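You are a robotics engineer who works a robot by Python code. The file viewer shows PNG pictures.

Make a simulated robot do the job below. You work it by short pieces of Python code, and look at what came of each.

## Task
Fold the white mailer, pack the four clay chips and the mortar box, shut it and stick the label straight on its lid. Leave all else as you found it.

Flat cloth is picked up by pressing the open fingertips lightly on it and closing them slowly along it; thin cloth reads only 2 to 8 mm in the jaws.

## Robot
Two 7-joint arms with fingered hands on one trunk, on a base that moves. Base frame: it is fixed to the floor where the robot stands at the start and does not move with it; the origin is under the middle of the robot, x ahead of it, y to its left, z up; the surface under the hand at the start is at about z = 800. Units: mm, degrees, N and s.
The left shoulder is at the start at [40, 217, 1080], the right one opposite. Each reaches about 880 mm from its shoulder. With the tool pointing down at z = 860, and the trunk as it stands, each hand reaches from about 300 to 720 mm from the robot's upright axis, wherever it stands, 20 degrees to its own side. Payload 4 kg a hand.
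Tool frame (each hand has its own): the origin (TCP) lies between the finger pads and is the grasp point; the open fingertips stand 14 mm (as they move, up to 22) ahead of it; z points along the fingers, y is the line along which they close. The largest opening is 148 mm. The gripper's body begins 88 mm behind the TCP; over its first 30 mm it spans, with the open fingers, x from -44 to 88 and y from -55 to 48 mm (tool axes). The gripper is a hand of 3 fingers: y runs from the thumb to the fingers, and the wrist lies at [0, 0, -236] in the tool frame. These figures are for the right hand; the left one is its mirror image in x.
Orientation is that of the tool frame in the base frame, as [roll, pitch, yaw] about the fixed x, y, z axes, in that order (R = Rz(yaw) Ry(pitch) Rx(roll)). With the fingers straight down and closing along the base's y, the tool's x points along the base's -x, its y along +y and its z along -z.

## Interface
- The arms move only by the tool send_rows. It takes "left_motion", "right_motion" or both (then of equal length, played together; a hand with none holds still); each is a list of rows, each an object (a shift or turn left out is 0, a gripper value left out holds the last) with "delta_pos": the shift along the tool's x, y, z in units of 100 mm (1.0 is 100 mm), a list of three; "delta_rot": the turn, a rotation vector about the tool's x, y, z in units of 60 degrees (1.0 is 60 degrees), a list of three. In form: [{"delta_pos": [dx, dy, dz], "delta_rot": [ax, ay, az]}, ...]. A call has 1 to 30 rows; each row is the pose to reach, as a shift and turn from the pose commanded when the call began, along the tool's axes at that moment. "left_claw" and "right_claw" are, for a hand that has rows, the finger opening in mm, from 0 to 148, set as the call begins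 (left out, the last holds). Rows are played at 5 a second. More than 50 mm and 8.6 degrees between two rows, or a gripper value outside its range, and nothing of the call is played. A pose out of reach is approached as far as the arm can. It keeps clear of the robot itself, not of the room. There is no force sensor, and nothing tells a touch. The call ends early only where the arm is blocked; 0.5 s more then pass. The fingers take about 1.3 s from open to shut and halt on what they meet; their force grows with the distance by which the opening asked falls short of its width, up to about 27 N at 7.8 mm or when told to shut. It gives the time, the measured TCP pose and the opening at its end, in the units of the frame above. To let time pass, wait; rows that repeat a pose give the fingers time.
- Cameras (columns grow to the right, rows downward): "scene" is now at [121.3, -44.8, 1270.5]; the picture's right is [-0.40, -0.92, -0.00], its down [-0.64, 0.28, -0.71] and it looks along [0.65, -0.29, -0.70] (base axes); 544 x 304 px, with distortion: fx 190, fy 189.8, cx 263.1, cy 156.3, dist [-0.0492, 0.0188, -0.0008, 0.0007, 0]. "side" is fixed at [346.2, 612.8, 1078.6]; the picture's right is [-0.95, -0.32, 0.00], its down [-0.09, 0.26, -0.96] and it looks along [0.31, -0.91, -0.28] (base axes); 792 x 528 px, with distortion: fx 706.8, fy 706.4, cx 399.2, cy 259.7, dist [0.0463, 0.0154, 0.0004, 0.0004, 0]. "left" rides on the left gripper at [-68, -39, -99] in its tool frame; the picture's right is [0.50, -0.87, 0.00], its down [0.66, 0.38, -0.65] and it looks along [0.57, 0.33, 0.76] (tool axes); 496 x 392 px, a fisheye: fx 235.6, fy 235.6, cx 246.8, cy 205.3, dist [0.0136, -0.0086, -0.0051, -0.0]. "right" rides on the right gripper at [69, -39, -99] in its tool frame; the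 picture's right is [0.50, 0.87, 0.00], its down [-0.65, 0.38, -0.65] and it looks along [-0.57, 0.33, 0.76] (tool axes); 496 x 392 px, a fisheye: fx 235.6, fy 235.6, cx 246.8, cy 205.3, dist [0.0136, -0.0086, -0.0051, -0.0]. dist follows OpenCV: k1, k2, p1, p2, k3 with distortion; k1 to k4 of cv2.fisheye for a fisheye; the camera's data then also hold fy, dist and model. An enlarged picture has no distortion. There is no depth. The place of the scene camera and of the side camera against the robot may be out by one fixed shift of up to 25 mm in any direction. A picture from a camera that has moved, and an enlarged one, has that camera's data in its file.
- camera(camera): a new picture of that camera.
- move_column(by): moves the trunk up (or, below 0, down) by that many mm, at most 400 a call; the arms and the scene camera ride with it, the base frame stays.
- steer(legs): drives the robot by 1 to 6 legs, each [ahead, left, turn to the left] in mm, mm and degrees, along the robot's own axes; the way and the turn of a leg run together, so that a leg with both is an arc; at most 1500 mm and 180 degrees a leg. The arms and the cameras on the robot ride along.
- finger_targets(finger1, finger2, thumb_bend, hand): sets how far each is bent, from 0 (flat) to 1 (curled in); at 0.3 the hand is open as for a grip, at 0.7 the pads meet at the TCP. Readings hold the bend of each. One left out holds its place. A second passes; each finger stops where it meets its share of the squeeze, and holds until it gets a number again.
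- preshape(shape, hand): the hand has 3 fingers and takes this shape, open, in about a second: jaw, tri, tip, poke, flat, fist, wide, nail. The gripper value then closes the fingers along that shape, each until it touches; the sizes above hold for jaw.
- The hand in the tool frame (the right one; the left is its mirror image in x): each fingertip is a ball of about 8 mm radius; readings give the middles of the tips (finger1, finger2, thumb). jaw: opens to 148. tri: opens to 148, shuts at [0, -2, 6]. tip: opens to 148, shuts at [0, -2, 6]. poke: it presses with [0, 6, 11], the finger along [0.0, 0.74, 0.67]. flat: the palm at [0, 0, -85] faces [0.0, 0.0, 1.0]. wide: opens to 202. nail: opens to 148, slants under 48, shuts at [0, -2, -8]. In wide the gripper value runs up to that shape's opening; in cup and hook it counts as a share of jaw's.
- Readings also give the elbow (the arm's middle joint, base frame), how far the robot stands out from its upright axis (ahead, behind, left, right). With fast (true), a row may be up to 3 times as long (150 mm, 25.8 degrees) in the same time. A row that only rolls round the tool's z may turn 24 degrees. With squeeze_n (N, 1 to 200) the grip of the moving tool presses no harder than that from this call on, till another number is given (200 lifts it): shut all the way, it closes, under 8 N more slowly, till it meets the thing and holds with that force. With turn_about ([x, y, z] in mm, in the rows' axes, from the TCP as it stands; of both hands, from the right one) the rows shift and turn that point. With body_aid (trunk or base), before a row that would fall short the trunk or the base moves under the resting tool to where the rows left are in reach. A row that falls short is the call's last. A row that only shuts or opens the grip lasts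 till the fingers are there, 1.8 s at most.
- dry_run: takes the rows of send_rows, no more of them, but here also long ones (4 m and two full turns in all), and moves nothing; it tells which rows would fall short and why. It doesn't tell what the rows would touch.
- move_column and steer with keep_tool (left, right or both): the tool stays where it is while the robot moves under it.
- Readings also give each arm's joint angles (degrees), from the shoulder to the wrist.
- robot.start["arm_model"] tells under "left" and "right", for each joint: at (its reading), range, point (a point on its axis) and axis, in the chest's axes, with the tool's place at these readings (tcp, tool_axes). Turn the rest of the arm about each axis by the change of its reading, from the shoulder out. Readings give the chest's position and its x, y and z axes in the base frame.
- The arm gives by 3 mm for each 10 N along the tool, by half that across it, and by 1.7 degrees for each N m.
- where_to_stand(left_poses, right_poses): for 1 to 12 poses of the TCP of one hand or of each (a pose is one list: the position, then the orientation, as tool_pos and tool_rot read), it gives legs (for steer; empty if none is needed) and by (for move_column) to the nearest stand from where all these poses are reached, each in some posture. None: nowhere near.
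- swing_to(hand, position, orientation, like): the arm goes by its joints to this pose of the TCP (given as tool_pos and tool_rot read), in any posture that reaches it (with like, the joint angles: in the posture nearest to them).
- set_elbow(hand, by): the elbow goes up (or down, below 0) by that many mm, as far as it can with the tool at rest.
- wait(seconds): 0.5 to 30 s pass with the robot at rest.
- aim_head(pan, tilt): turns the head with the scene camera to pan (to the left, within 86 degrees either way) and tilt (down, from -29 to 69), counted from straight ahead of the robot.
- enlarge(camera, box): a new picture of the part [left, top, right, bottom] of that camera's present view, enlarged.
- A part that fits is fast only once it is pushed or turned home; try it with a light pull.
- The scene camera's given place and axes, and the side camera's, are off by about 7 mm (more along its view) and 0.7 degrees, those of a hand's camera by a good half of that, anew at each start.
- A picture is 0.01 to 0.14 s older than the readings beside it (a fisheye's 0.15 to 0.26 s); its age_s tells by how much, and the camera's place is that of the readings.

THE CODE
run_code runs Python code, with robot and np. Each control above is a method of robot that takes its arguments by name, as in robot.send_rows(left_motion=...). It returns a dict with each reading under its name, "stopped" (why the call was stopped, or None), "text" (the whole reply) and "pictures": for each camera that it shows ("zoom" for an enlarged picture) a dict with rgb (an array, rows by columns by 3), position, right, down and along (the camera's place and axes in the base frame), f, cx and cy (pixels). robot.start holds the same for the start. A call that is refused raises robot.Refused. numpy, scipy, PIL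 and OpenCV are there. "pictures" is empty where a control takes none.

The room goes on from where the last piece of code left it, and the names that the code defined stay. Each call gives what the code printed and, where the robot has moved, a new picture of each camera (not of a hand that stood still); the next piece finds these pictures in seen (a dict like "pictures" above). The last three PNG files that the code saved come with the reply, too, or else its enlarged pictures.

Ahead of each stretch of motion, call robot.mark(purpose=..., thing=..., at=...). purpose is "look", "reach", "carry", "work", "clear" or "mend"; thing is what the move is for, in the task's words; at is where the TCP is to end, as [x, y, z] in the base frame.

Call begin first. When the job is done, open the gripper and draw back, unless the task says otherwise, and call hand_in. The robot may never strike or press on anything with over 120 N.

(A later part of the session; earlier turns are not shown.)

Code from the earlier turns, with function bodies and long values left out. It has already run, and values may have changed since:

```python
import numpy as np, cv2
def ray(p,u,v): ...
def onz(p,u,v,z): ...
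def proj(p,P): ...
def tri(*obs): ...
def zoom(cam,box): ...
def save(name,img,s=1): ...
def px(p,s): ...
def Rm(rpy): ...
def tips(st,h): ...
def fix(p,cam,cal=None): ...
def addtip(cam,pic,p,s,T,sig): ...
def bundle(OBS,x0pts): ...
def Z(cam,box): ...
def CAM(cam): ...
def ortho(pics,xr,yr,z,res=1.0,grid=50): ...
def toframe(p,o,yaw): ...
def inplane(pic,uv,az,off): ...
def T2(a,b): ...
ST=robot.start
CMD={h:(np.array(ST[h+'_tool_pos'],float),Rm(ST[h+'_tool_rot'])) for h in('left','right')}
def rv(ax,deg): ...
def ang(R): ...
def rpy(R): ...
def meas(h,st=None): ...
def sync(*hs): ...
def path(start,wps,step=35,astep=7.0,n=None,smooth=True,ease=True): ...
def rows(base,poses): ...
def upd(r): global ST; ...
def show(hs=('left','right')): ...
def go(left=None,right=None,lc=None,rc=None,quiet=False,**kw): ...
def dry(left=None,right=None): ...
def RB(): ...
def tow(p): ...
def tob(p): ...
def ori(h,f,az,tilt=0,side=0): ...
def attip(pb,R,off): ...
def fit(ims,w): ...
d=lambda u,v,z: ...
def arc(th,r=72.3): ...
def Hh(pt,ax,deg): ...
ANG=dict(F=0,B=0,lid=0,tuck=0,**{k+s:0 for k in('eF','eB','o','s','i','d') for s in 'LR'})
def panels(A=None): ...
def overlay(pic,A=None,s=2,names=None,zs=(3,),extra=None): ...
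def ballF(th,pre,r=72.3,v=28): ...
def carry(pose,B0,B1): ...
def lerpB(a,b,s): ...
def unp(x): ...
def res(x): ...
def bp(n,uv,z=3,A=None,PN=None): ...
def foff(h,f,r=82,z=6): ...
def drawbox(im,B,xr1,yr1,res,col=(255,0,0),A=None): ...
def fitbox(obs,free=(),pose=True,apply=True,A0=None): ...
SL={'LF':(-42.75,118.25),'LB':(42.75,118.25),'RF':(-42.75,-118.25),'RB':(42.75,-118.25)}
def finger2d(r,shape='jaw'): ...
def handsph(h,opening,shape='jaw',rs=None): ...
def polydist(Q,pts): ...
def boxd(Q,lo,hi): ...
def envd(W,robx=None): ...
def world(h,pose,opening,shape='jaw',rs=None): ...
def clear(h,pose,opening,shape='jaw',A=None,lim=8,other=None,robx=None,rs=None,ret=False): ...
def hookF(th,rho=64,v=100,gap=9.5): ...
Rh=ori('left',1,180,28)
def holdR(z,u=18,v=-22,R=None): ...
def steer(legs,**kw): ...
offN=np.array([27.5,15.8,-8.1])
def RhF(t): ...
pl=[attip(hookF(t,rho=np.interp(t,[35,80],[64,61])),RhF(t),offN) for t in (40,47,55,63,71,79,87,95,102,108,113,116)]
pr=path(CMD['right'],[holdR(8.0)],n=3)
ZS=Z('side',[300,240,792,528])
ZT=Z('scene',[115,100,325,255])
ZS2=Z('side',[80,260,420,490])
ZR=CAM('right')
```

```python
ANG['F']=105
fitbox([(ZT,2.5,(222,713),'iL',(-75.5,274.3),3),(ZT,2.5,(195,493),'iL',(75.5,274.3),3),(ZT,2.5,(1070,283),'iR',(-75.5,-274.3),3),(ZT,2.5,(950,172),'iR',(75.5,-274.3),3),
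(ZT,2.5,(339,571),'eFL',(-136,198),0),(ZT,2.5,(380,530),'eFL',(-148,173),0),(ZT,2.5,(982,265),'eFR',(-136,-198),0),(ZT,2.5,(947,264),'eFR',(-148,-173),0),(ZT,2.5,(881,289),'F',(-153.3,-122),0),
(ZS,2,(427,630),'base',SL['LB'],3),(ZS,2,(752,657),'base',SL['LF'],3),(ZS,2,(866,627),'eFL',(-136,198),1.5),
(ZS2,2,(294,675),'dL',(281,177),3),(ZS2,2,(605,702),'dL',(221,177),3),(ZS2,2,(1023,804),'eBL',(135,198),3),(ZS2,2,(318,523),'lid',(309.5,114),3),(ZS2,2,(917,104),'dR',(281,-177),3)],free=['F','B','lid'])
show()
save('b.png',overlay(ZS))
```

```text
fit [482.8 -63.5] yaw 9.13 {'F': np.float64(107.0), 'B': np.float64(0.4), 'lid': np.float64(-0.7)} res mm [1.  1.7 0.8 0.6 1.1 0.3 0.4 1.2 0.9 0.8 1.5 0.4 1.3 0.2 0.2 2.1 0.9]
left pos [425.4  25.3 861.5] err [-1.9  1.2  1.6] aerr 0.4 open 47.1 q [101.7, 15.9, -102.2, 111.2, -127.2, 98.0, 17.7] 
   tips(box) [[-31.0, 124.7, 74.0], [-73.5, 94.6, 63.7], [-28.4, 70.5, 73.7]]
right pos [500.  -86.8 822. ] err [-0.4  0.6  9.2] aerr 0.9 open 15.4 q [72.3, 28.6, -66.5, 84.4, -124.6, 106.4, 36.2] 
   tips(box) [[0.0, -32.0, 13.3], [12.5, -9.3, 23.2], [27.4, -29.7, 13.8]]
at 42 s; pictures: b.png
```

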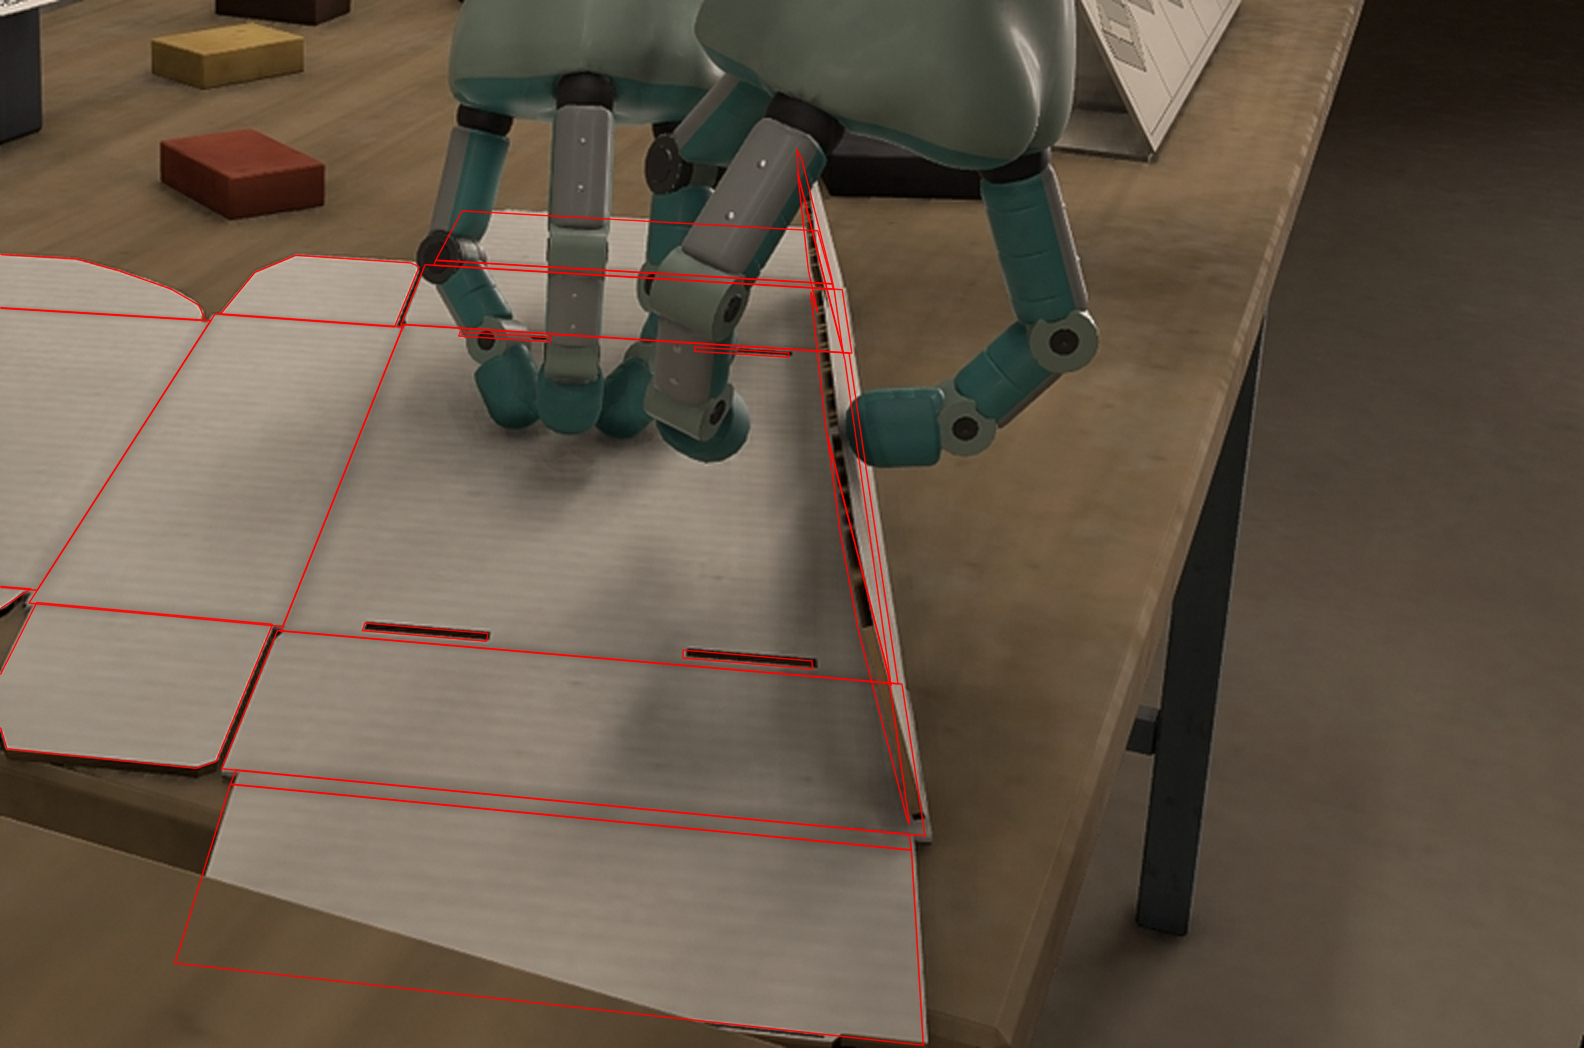

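```python
Rn=CMD['left'][1]
pl=[attip(hookF(t,rho=61,v=95),Rn,offN) for t in (103,96,88,80,73,69)]
robot.mark(purpose='clear',thing='white mailer (front wall)',at=pl[-1][0].tolist())
go(pl);print(ST['left_fingertips'])
ZS=Z('side',[420,260,720,500]);save('b.png',overlay(ZS,{'F':85}))
ZT=Z('scene',[115,100,325,255]);save('a.png',overlay(ZT,{'F':85},s=2.5))
```

```text
t 43.5
left pos [387.8  21.8 855.2] err [-1.4  2.5  0.8] aerr 0.4 open 47.5 q [101.3, 14.9, -101.8, 118.3, -129.2, 100.0, 25.1] 
   tips(box) [[-68.7, 127.2, 67.6], [-111.7, 98.9, 56.4], [-66.0, 73.1, 67.5]]
[[-27.0, 15.9, -8.1], [25.7, 16.0, -8.4], [0.0, -31.1, -7.6]]
at 44 s; pictures: scene, left, side, b.png, a.png
```

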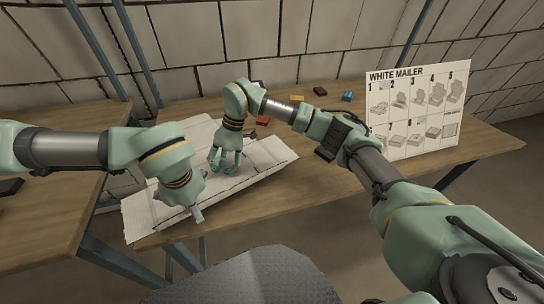

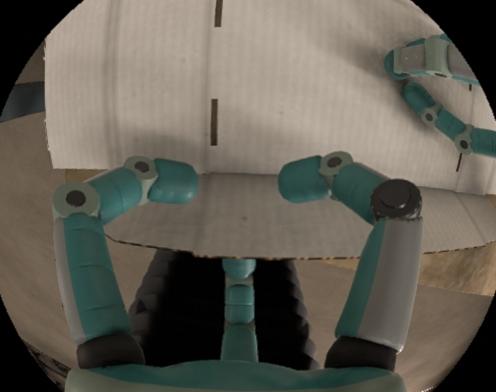

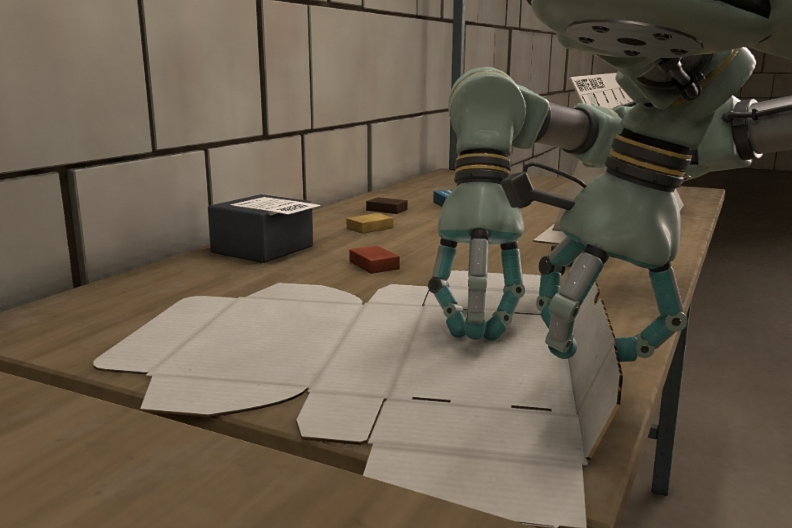

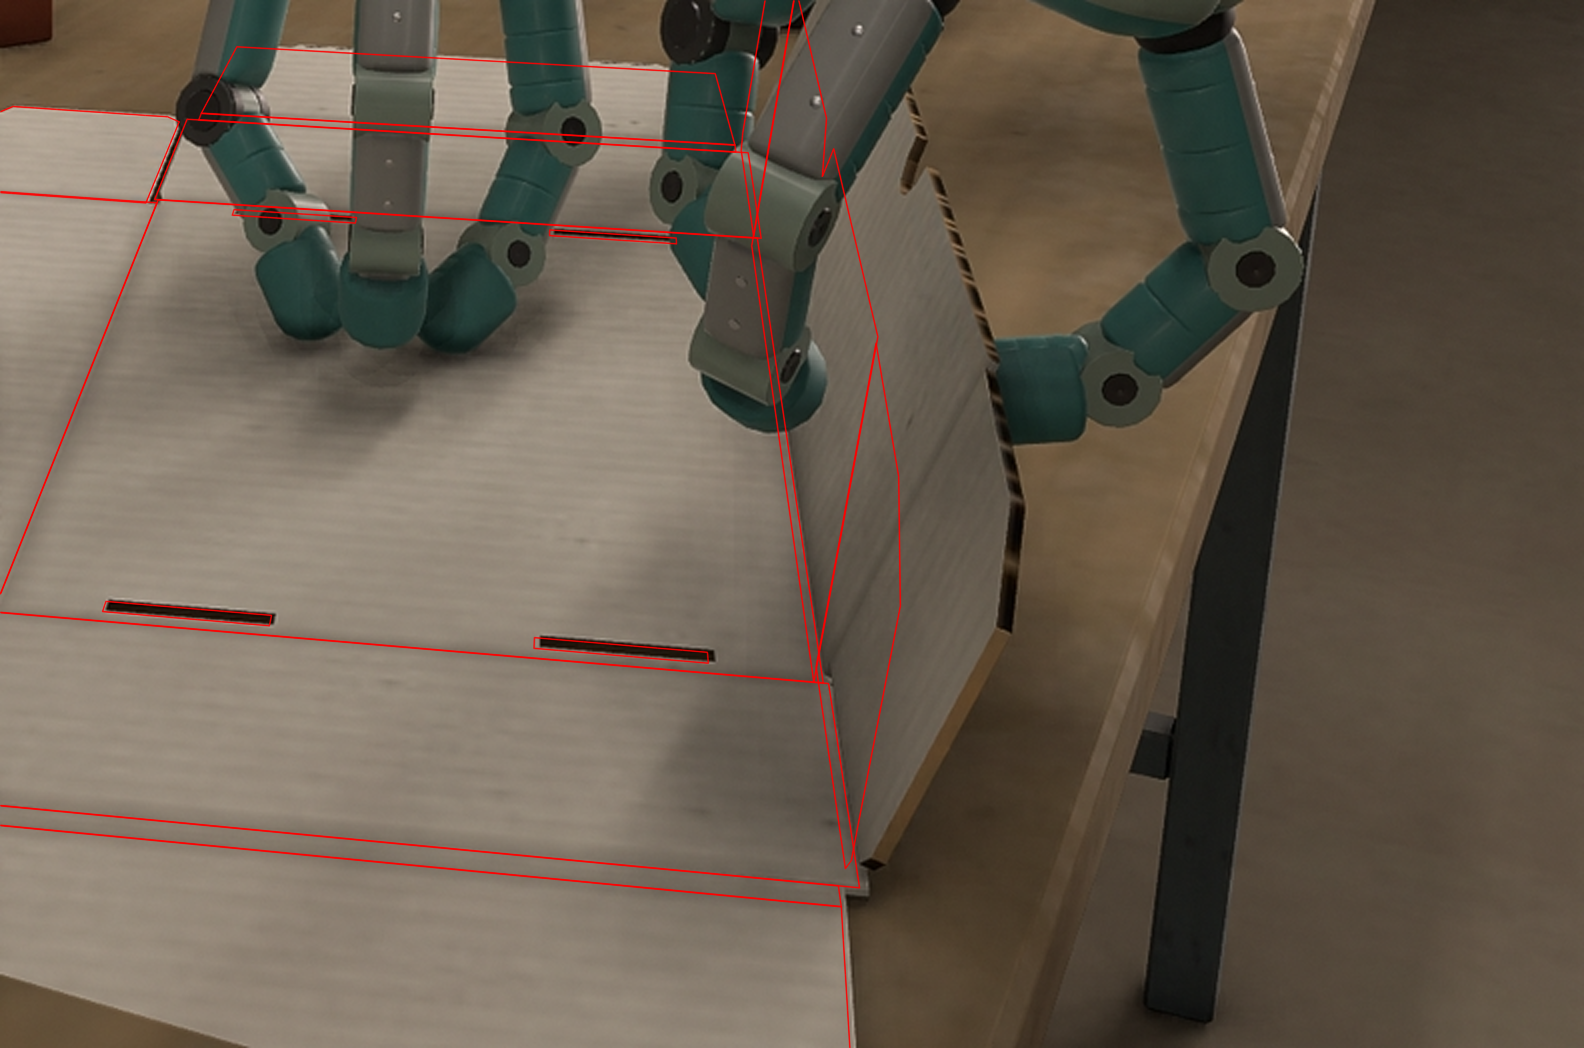

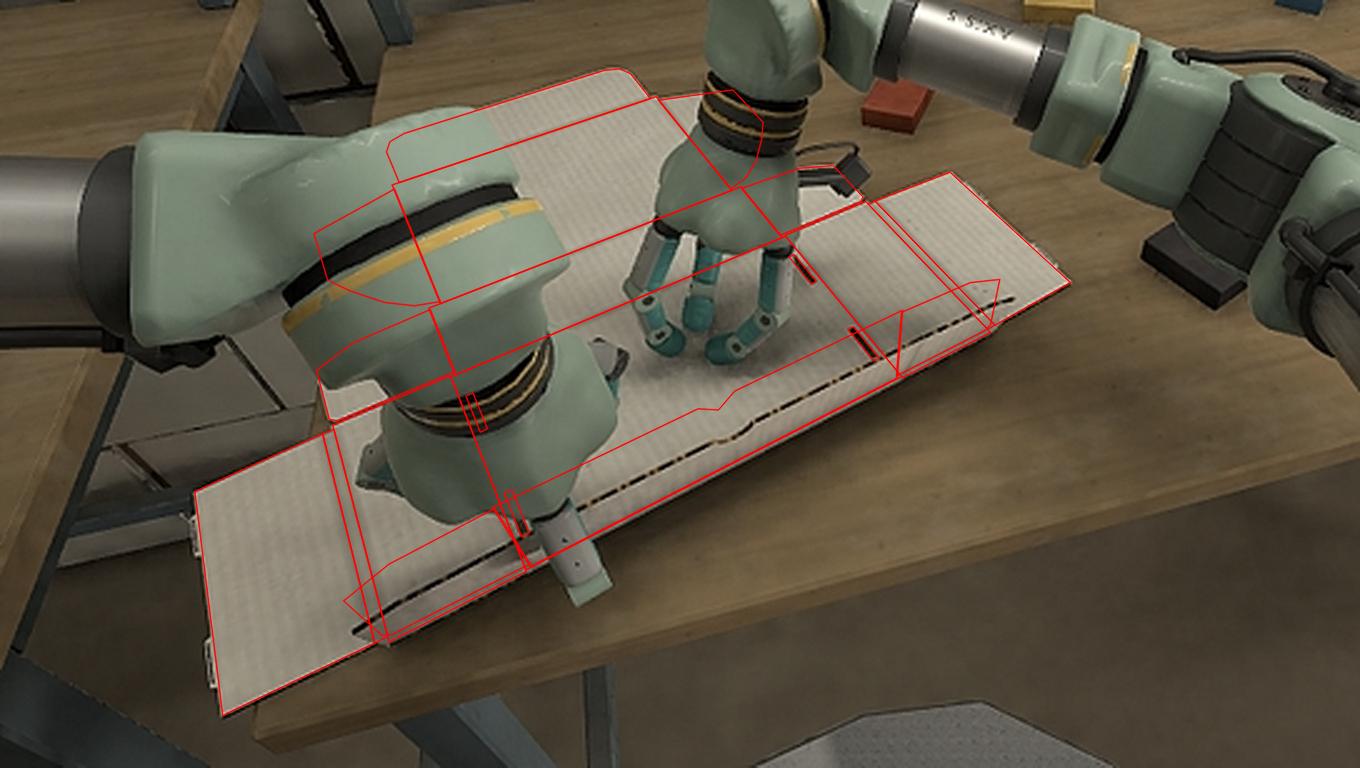

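```python
pl=[attip(hookF(t,rho=63,v=97),Rn,offN) for t in (63,56,49,43)]
go(pl);print(ST['left_fingertips'])
ZS=Z('side',[420,260,720,500]);save('b.png',overlay(ZS,{'F':55}))
```

```text
t 45.0
left pos [366.8  19.4 837.9] err [-0.5  1.6  1. ] aerr 0.4 open 47.5 q [99.3, 13.9, -103.0, 122.1, -132.2, 100.4, 30.1] 
   tips(box) [[-89.8, 128.2, 50.4], [-133.3, 99.1, 38.6], [-87.1, 74.0, 50.1]]
[[-27.0, 15.9, -8.1], [26.6, 15.6, -8.1], [0.0, -31.1, -7.6]]
at 45 s; pictures: scene, left, side, b.png
```

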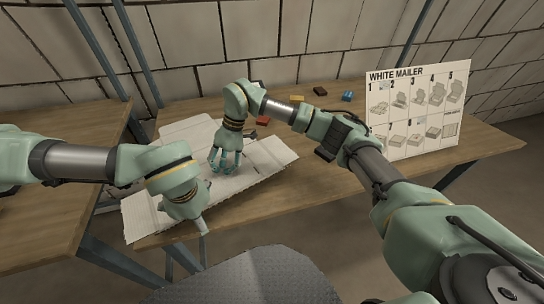

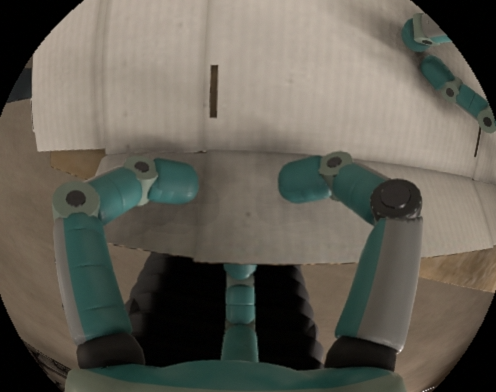

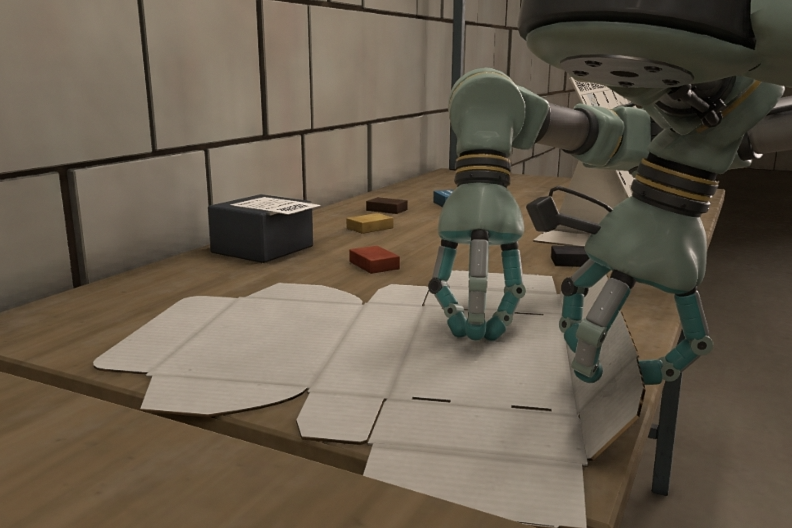

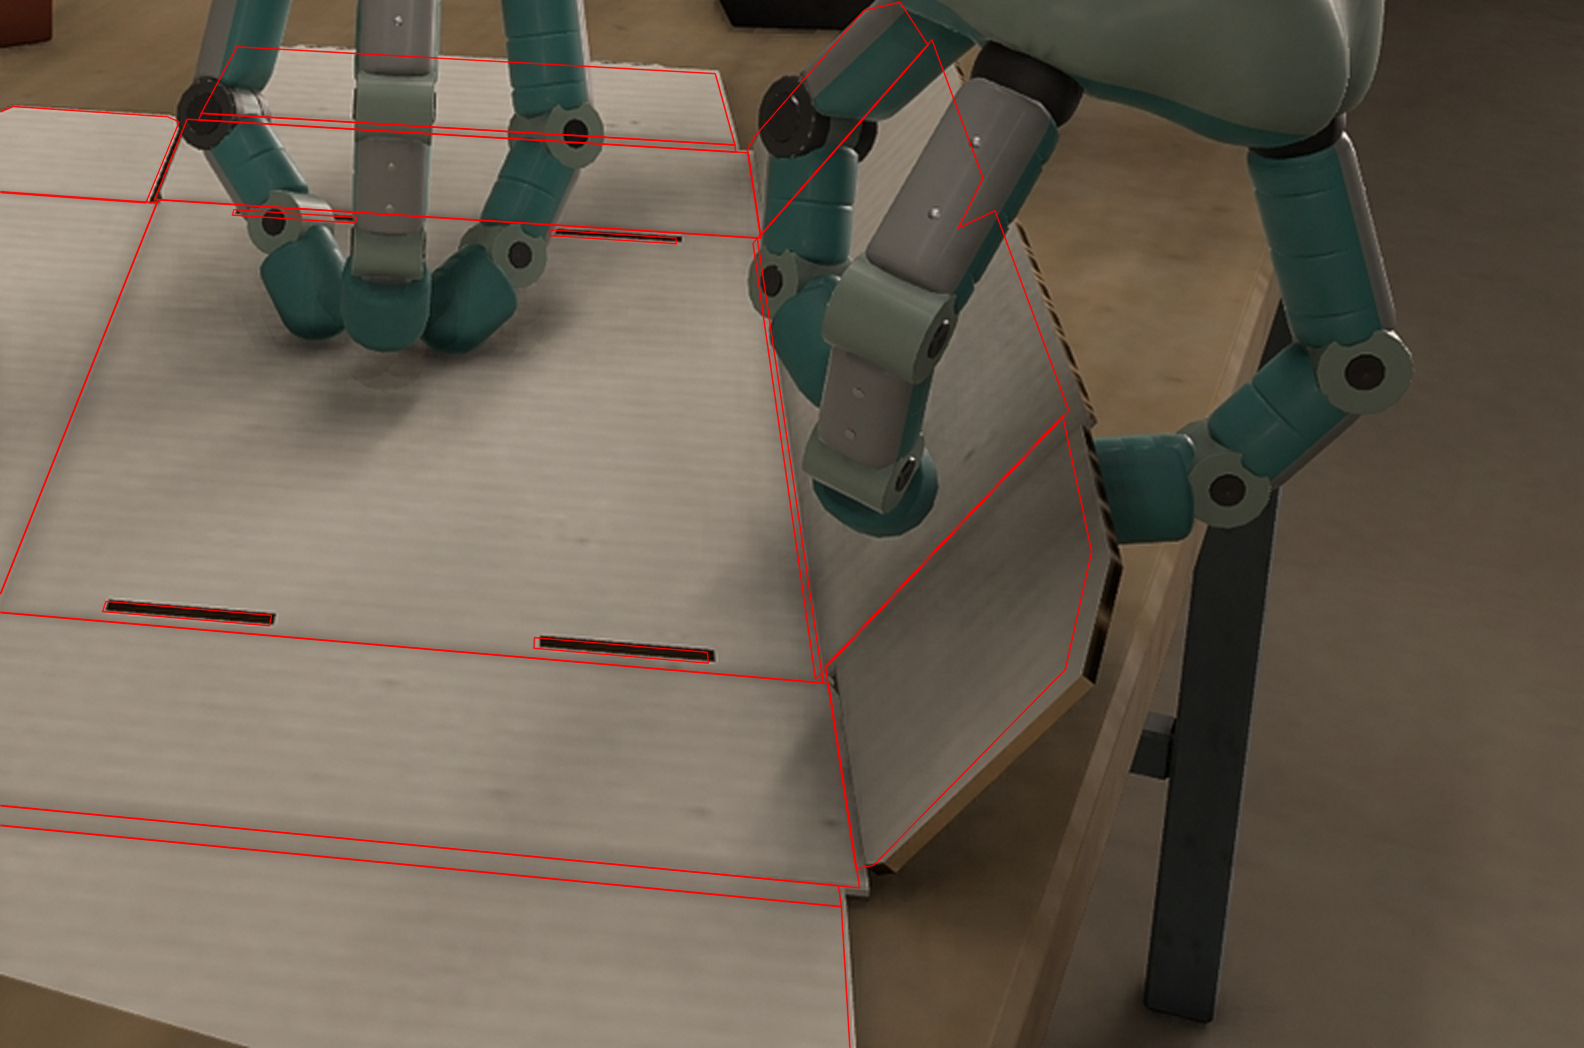

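```python
fitbox([(ZS,2,(1082,678),'eFL',(-136,198),3),(ZS,2,(1110,560),'eFL',(-148,173),3),(ZS,2,(1096,682),'eFL',(-136,198),0)],free=['F'],pose=False)
RhR=ori('right',1,90,-22)
HR=holdR(8.0,u=44,v=-20);OR=world('right',holdR(16,u=44,v=-20),16)
def hookF2(t): return hookF(t,rho=61,v=95,gap=np.interp(t,[90,145],[9.5,10.5]))
for th in(60,90,120,135,145,155):
    R=ori('left',1,180,14);print(th,clear('left',attip(hookF2(th),R,offN),47,'nail',{'F':th},other=OR,lim=20),'|',clear('right',holdR(16,u=44,v=-20),16,A={'F':th},lim=12))
```

```text
fit [482.8 -63.5] yaw 9.13 {'F': np.float64(52.0)} res mm [0.6 0.8 1.7]
60 F:tip1=-0.2 F:f1_2=5.1 eFL:tip1=18.7 | table:tip0=5 table:tip2=5 base:tip0=2 base:tip2=2
90 F:tip1=-0.3 F:f1_2=6.1 eFL:tip1=18.7 | table:tip0=5 table:tip2=5 base:tip0=2 base:tip2=2
120 F:tip1=0.3 F:f1_2=5.8 eFL:tip1=18.8 | table:tip0=5 table:tip2=5 base:tip0=2 base:tip2=2
135 F:tip1=0.6 F:f1_2=4.9 eFL:tip1=18.9 | table:tip0=5 table:tip2=5 base:tip0=2 base:tip2=2
145 F:tip1=0.8 F:f1_2=4.1 eFL:tip1=19 eFL:f1_2=19.9 | table:tip0=5 table:tip2=5 base:tip0=2 base:tip2=2
155 F:tip1=0.8 F:f1_2=3.1 eFL:tip1=19 eFL:f1_2=19.4 | table:tip0=5 table:tip2=5 base:tip0=2 base:tip2=2
at 45 s; pictures: none, as the robot has not moved
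```

```python
Rn=ori('left',1,180,14)
pr=[holdR(15,14,-22),holdR(22,22,-21),holdR(22,37,-20),holdR(17,44,-20),holdR(12,44,-20),holdR(9,44,-20)]
pl=[attip(hookF(t,rho=63,v=97),CMD['left'][1],offN) for t in (43,43,44,46,50,56)]+[attip(hookF2(t),Rn,offN) for t in (65,76,87,98,109,119,128,135,140,142,142)]
robot.mark(purpose='work',thing='white mailer (crease the front wall)',at=pl[-1][0].tolist())
go(pl,pr);print(ST['left_fingertips'])
ZS0=Z('side',[380,260,680,500]);save('a.png',overlay(ZS0,{'F':142}))
pl=[attip(hookF2(t),Rn,offN) for t in (136,125,112,99,87,78,73)]
robot.mark(purpose='clear',thing='white mailer (front wall)',at=pl[-1][0].tolist())
go(pl)
ZS=Z('side',[380,260,680,500]);save('b.png',overlay(ZS,{'F':87}))
```

```text
t 49.0
left pos [460.9  30.4 848.2] err [-0.   1.2  1.9] aerr 0.4 open 47.1 q [99.9, 16.4, -103.5, 104.0, -125.8, 94.0, 9.8] 
   tips(box) [[6.2, 123.6, 60.4], [-37.8, 95.6, 49.8], [6.5, 69.4, 60.3]]
right pos [530.3 -78.4 822.6] err [0.5 0.1 8.8] aerr 0.8 open 15.8 q [74.0, 24.8, -67.3, 76.0, -124.8, 105.5, 34.9] 
   tips(box) [[29.4, -27.1, 14.6], [44.5, -5.8, 23.7], [58.2, -27.2, 14.5]]
[[-27.0, 15.9, -8.1], [26.2, 14.4, -8.3], [0.0, -31.1, -7.6]]
t 51.8
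left pos [392.9  19.1 856.9] err [-0.3  0.8  0.8] aerr 0.3 open 47.2 q [101.4, 15.3, -101.9, 117.0, -127.8, 98.3, 21.6] 
   tips(box) [[-62.8, 123.2, 69.2], [-108.3, 95.4, 57.8], [-62.4, 69.0, 69.0]]
at 52 s; pictures: scene, right, left, side, a.png, b.png
```

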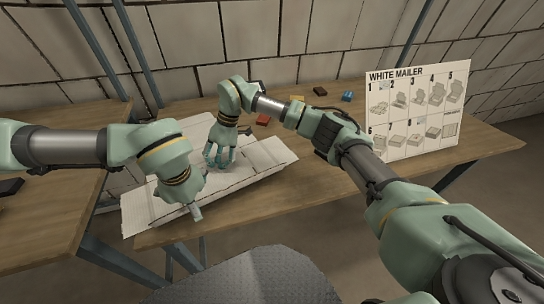

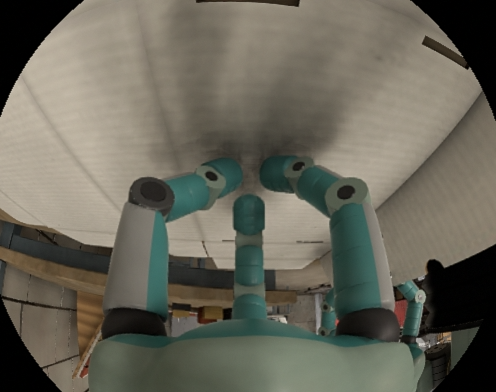

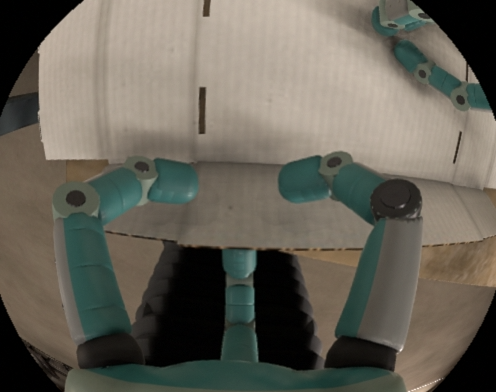

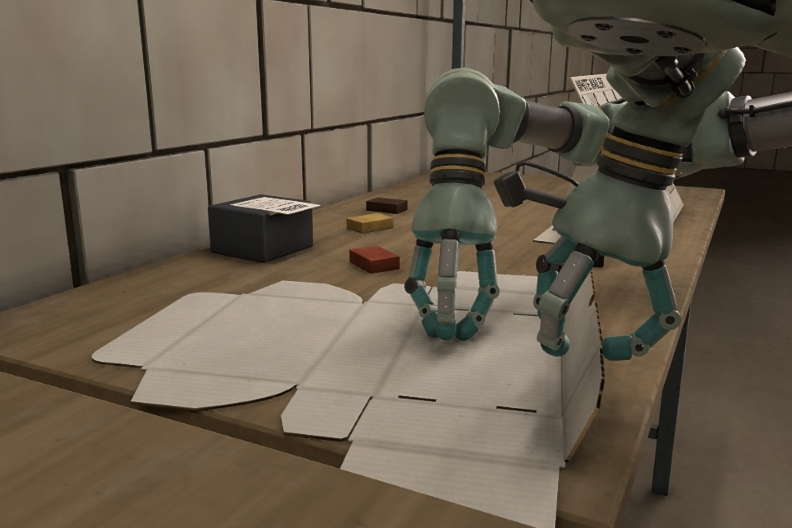

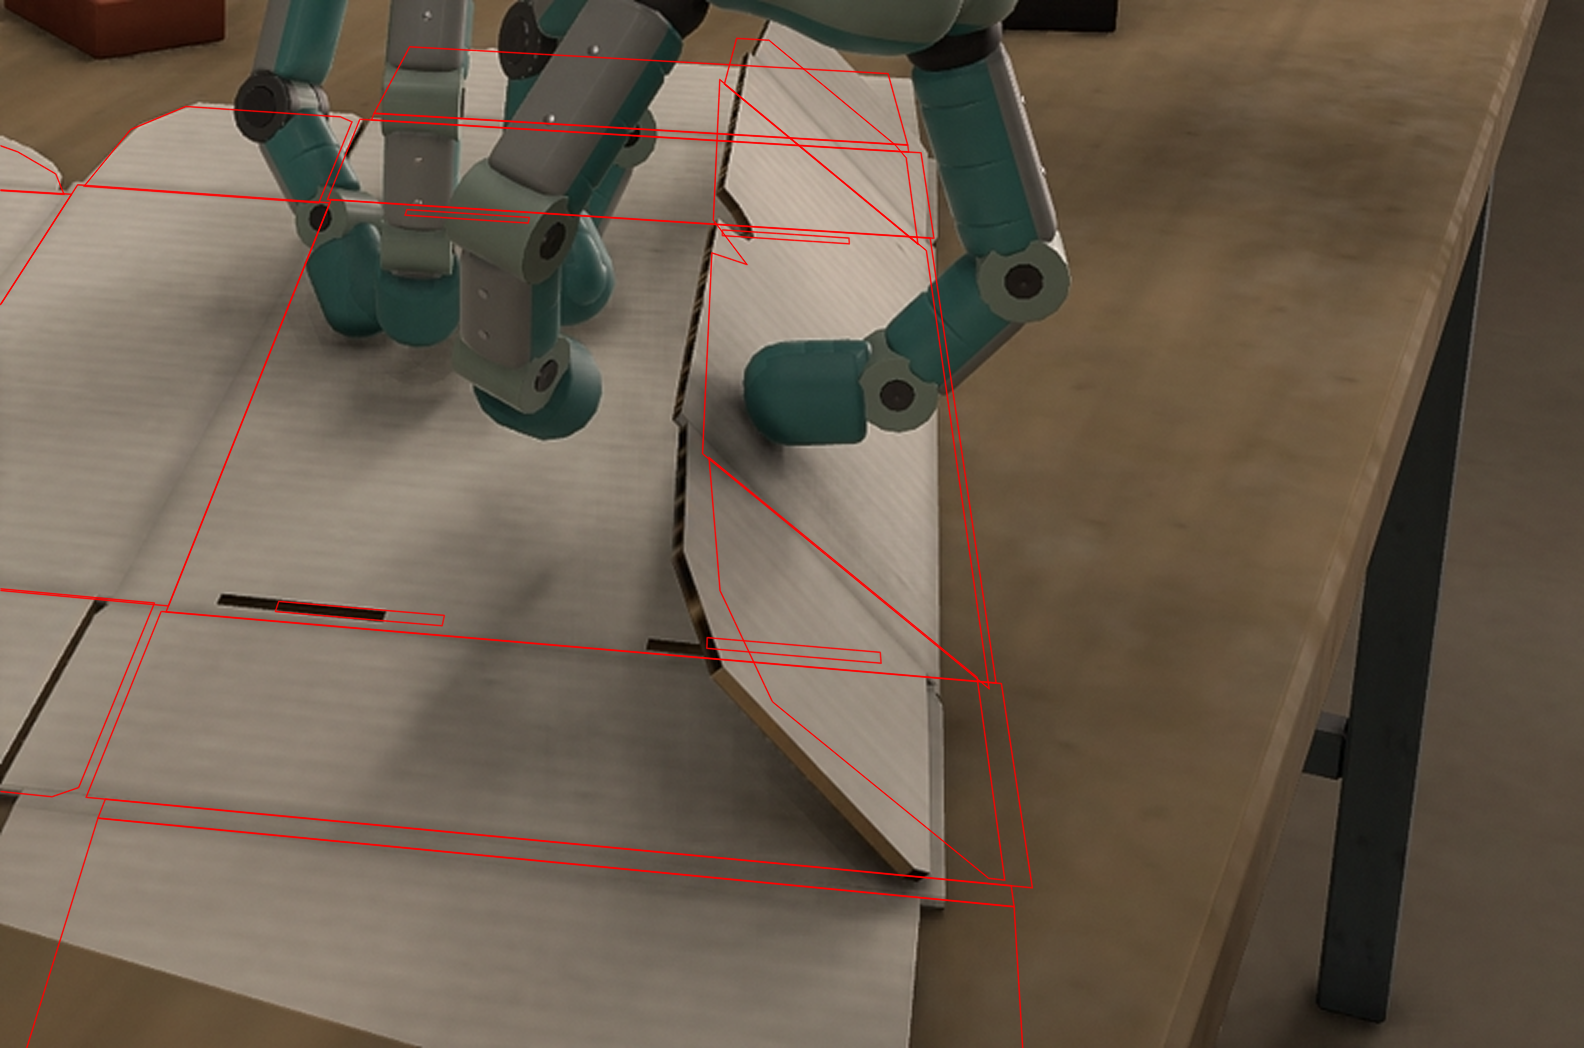

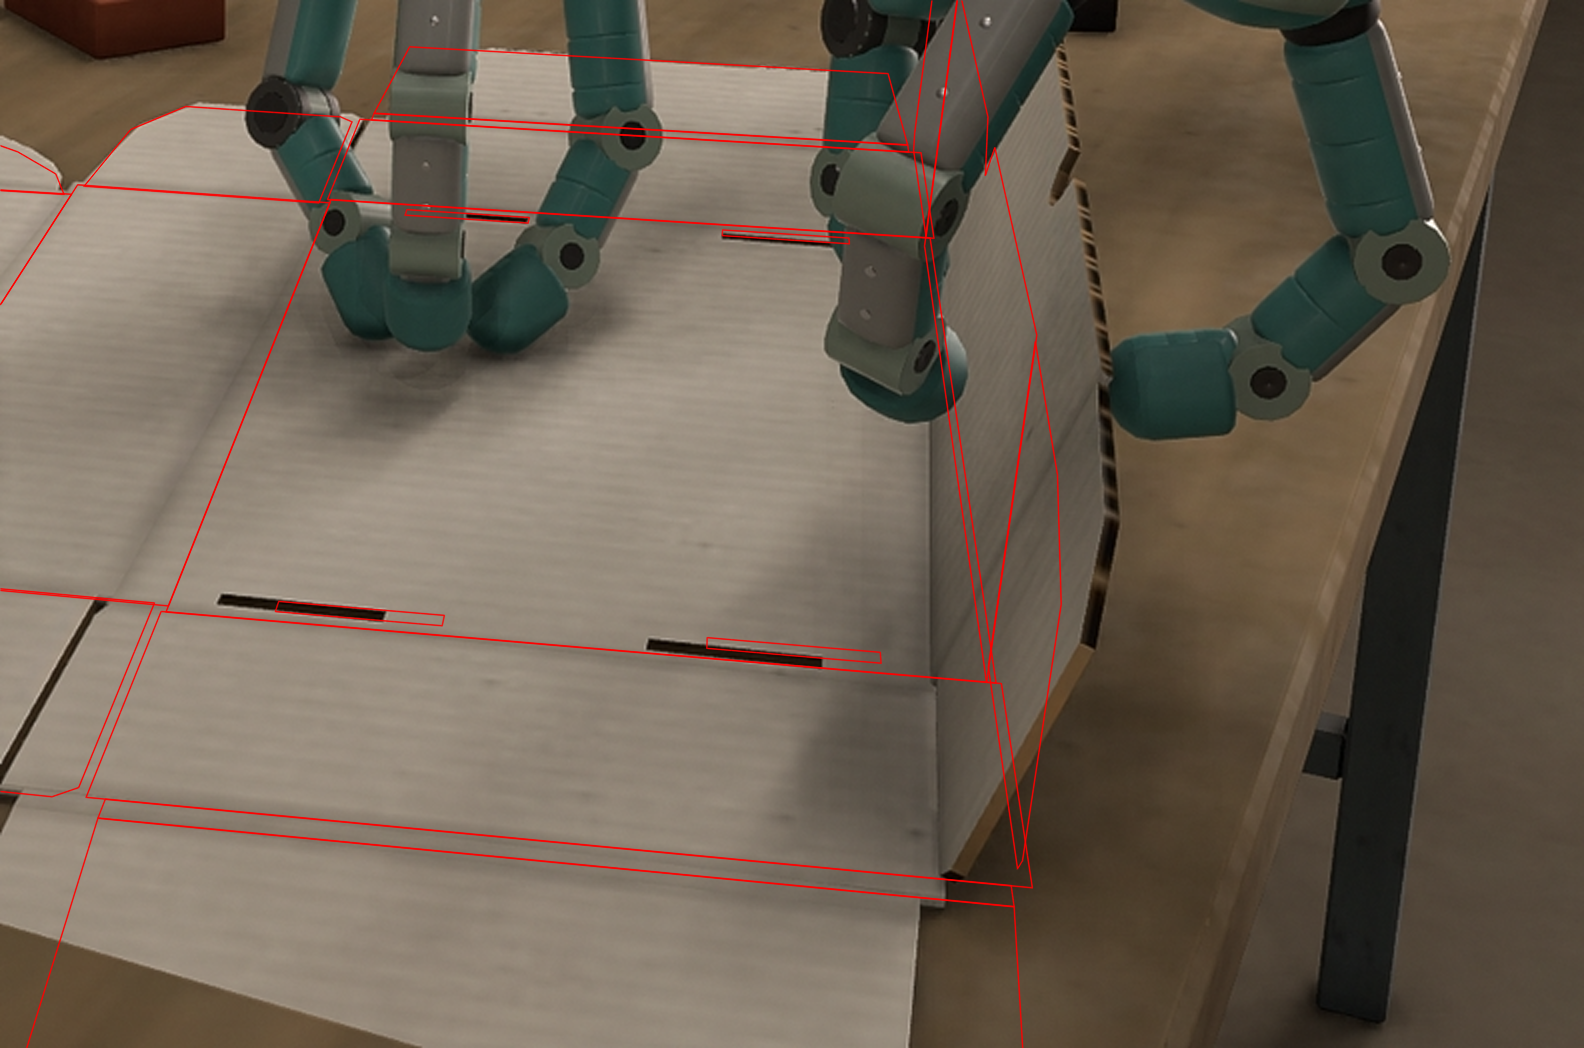

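```python
ANG['F']=72
fitbox([(ZS,2,(302,607),'base',SL['LB'],3),(ZS,2,(735,653),'base',SL['LF'],3),(ZS,2,(722,235),'base',(-26,-118.25),3),(ZS,2,(529,219),'base',(26,-118.25),3),(ZS,2,(945,905),'oL',(-82,197),3),(ZS,2,(1083,645),'eFL',(-136,198),3),(ZS,2,(1105,520),'eFL',(-148,173),3),(ZS,2,(1075,181),'F',(-153.3,11),3),(ZS,2,(196,103),'eBR',(135,-198),3)],free=['F'])
fitbox([(ZS0,2,(722,668),'eFL',(-136,198),0),(ZS0,2,(685,549),'eFL',(-148,173),0),(ZS0,2,(682,413),'F',(-153.3,122),0),(ZS0,2,(927,873),'eFL',(-84,194),0)],free=['F'],pose=False,apply=False,A0={'F':135})
ZT=Z('scene',[115,100,325,255]);save('a.png',overlay(ZT,s=2.5))
ZS2=Z('side',[80,260,420,490]);save('b.png',overlay(ZS2));save('c.png',overlay(ZS0,{'F':135},zs=(0,3)))
show()
```

```text
fit [488.1 -60.3] yaw 6.50 {'F': np.float64(68.0)} res mm [0.6 0.4 0.7 0.9 1.3 0.4 0.4 0.4 0.8]
fit [488.1 -60.3] yaw 6.50 {'F': np.float64(134.9)} res mm [0.4 0.8 1.  1.4]
left pos [392.9  19.1 856.9] err [-0.3  0.8  0.8] aerr 0.3 open 47.2 q [101.4, 15.3, -101.9, 117.0, -127.8, 98.3, 21.6] 
   tips(box) [[-74.0, 117.6, 69.2], [-118.2, 87.7, 57.8], [-71.1, 63.4, 69.0]]
right pos [527.3 -79.  820.4] err [-2.5 -0.5  6.6] aerr 0.4 open 14.3 q [73.9, 24.9, -67.3, 76.2, -124.6, 105.7, 35.0] 
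   tips(box) [[23.8, -28.3, 13.0], [36.1, -6.7, 21.6], [49.8, -26.9, 13.3]]
at 52 s; pictures: a.png, b.png, c.png
```

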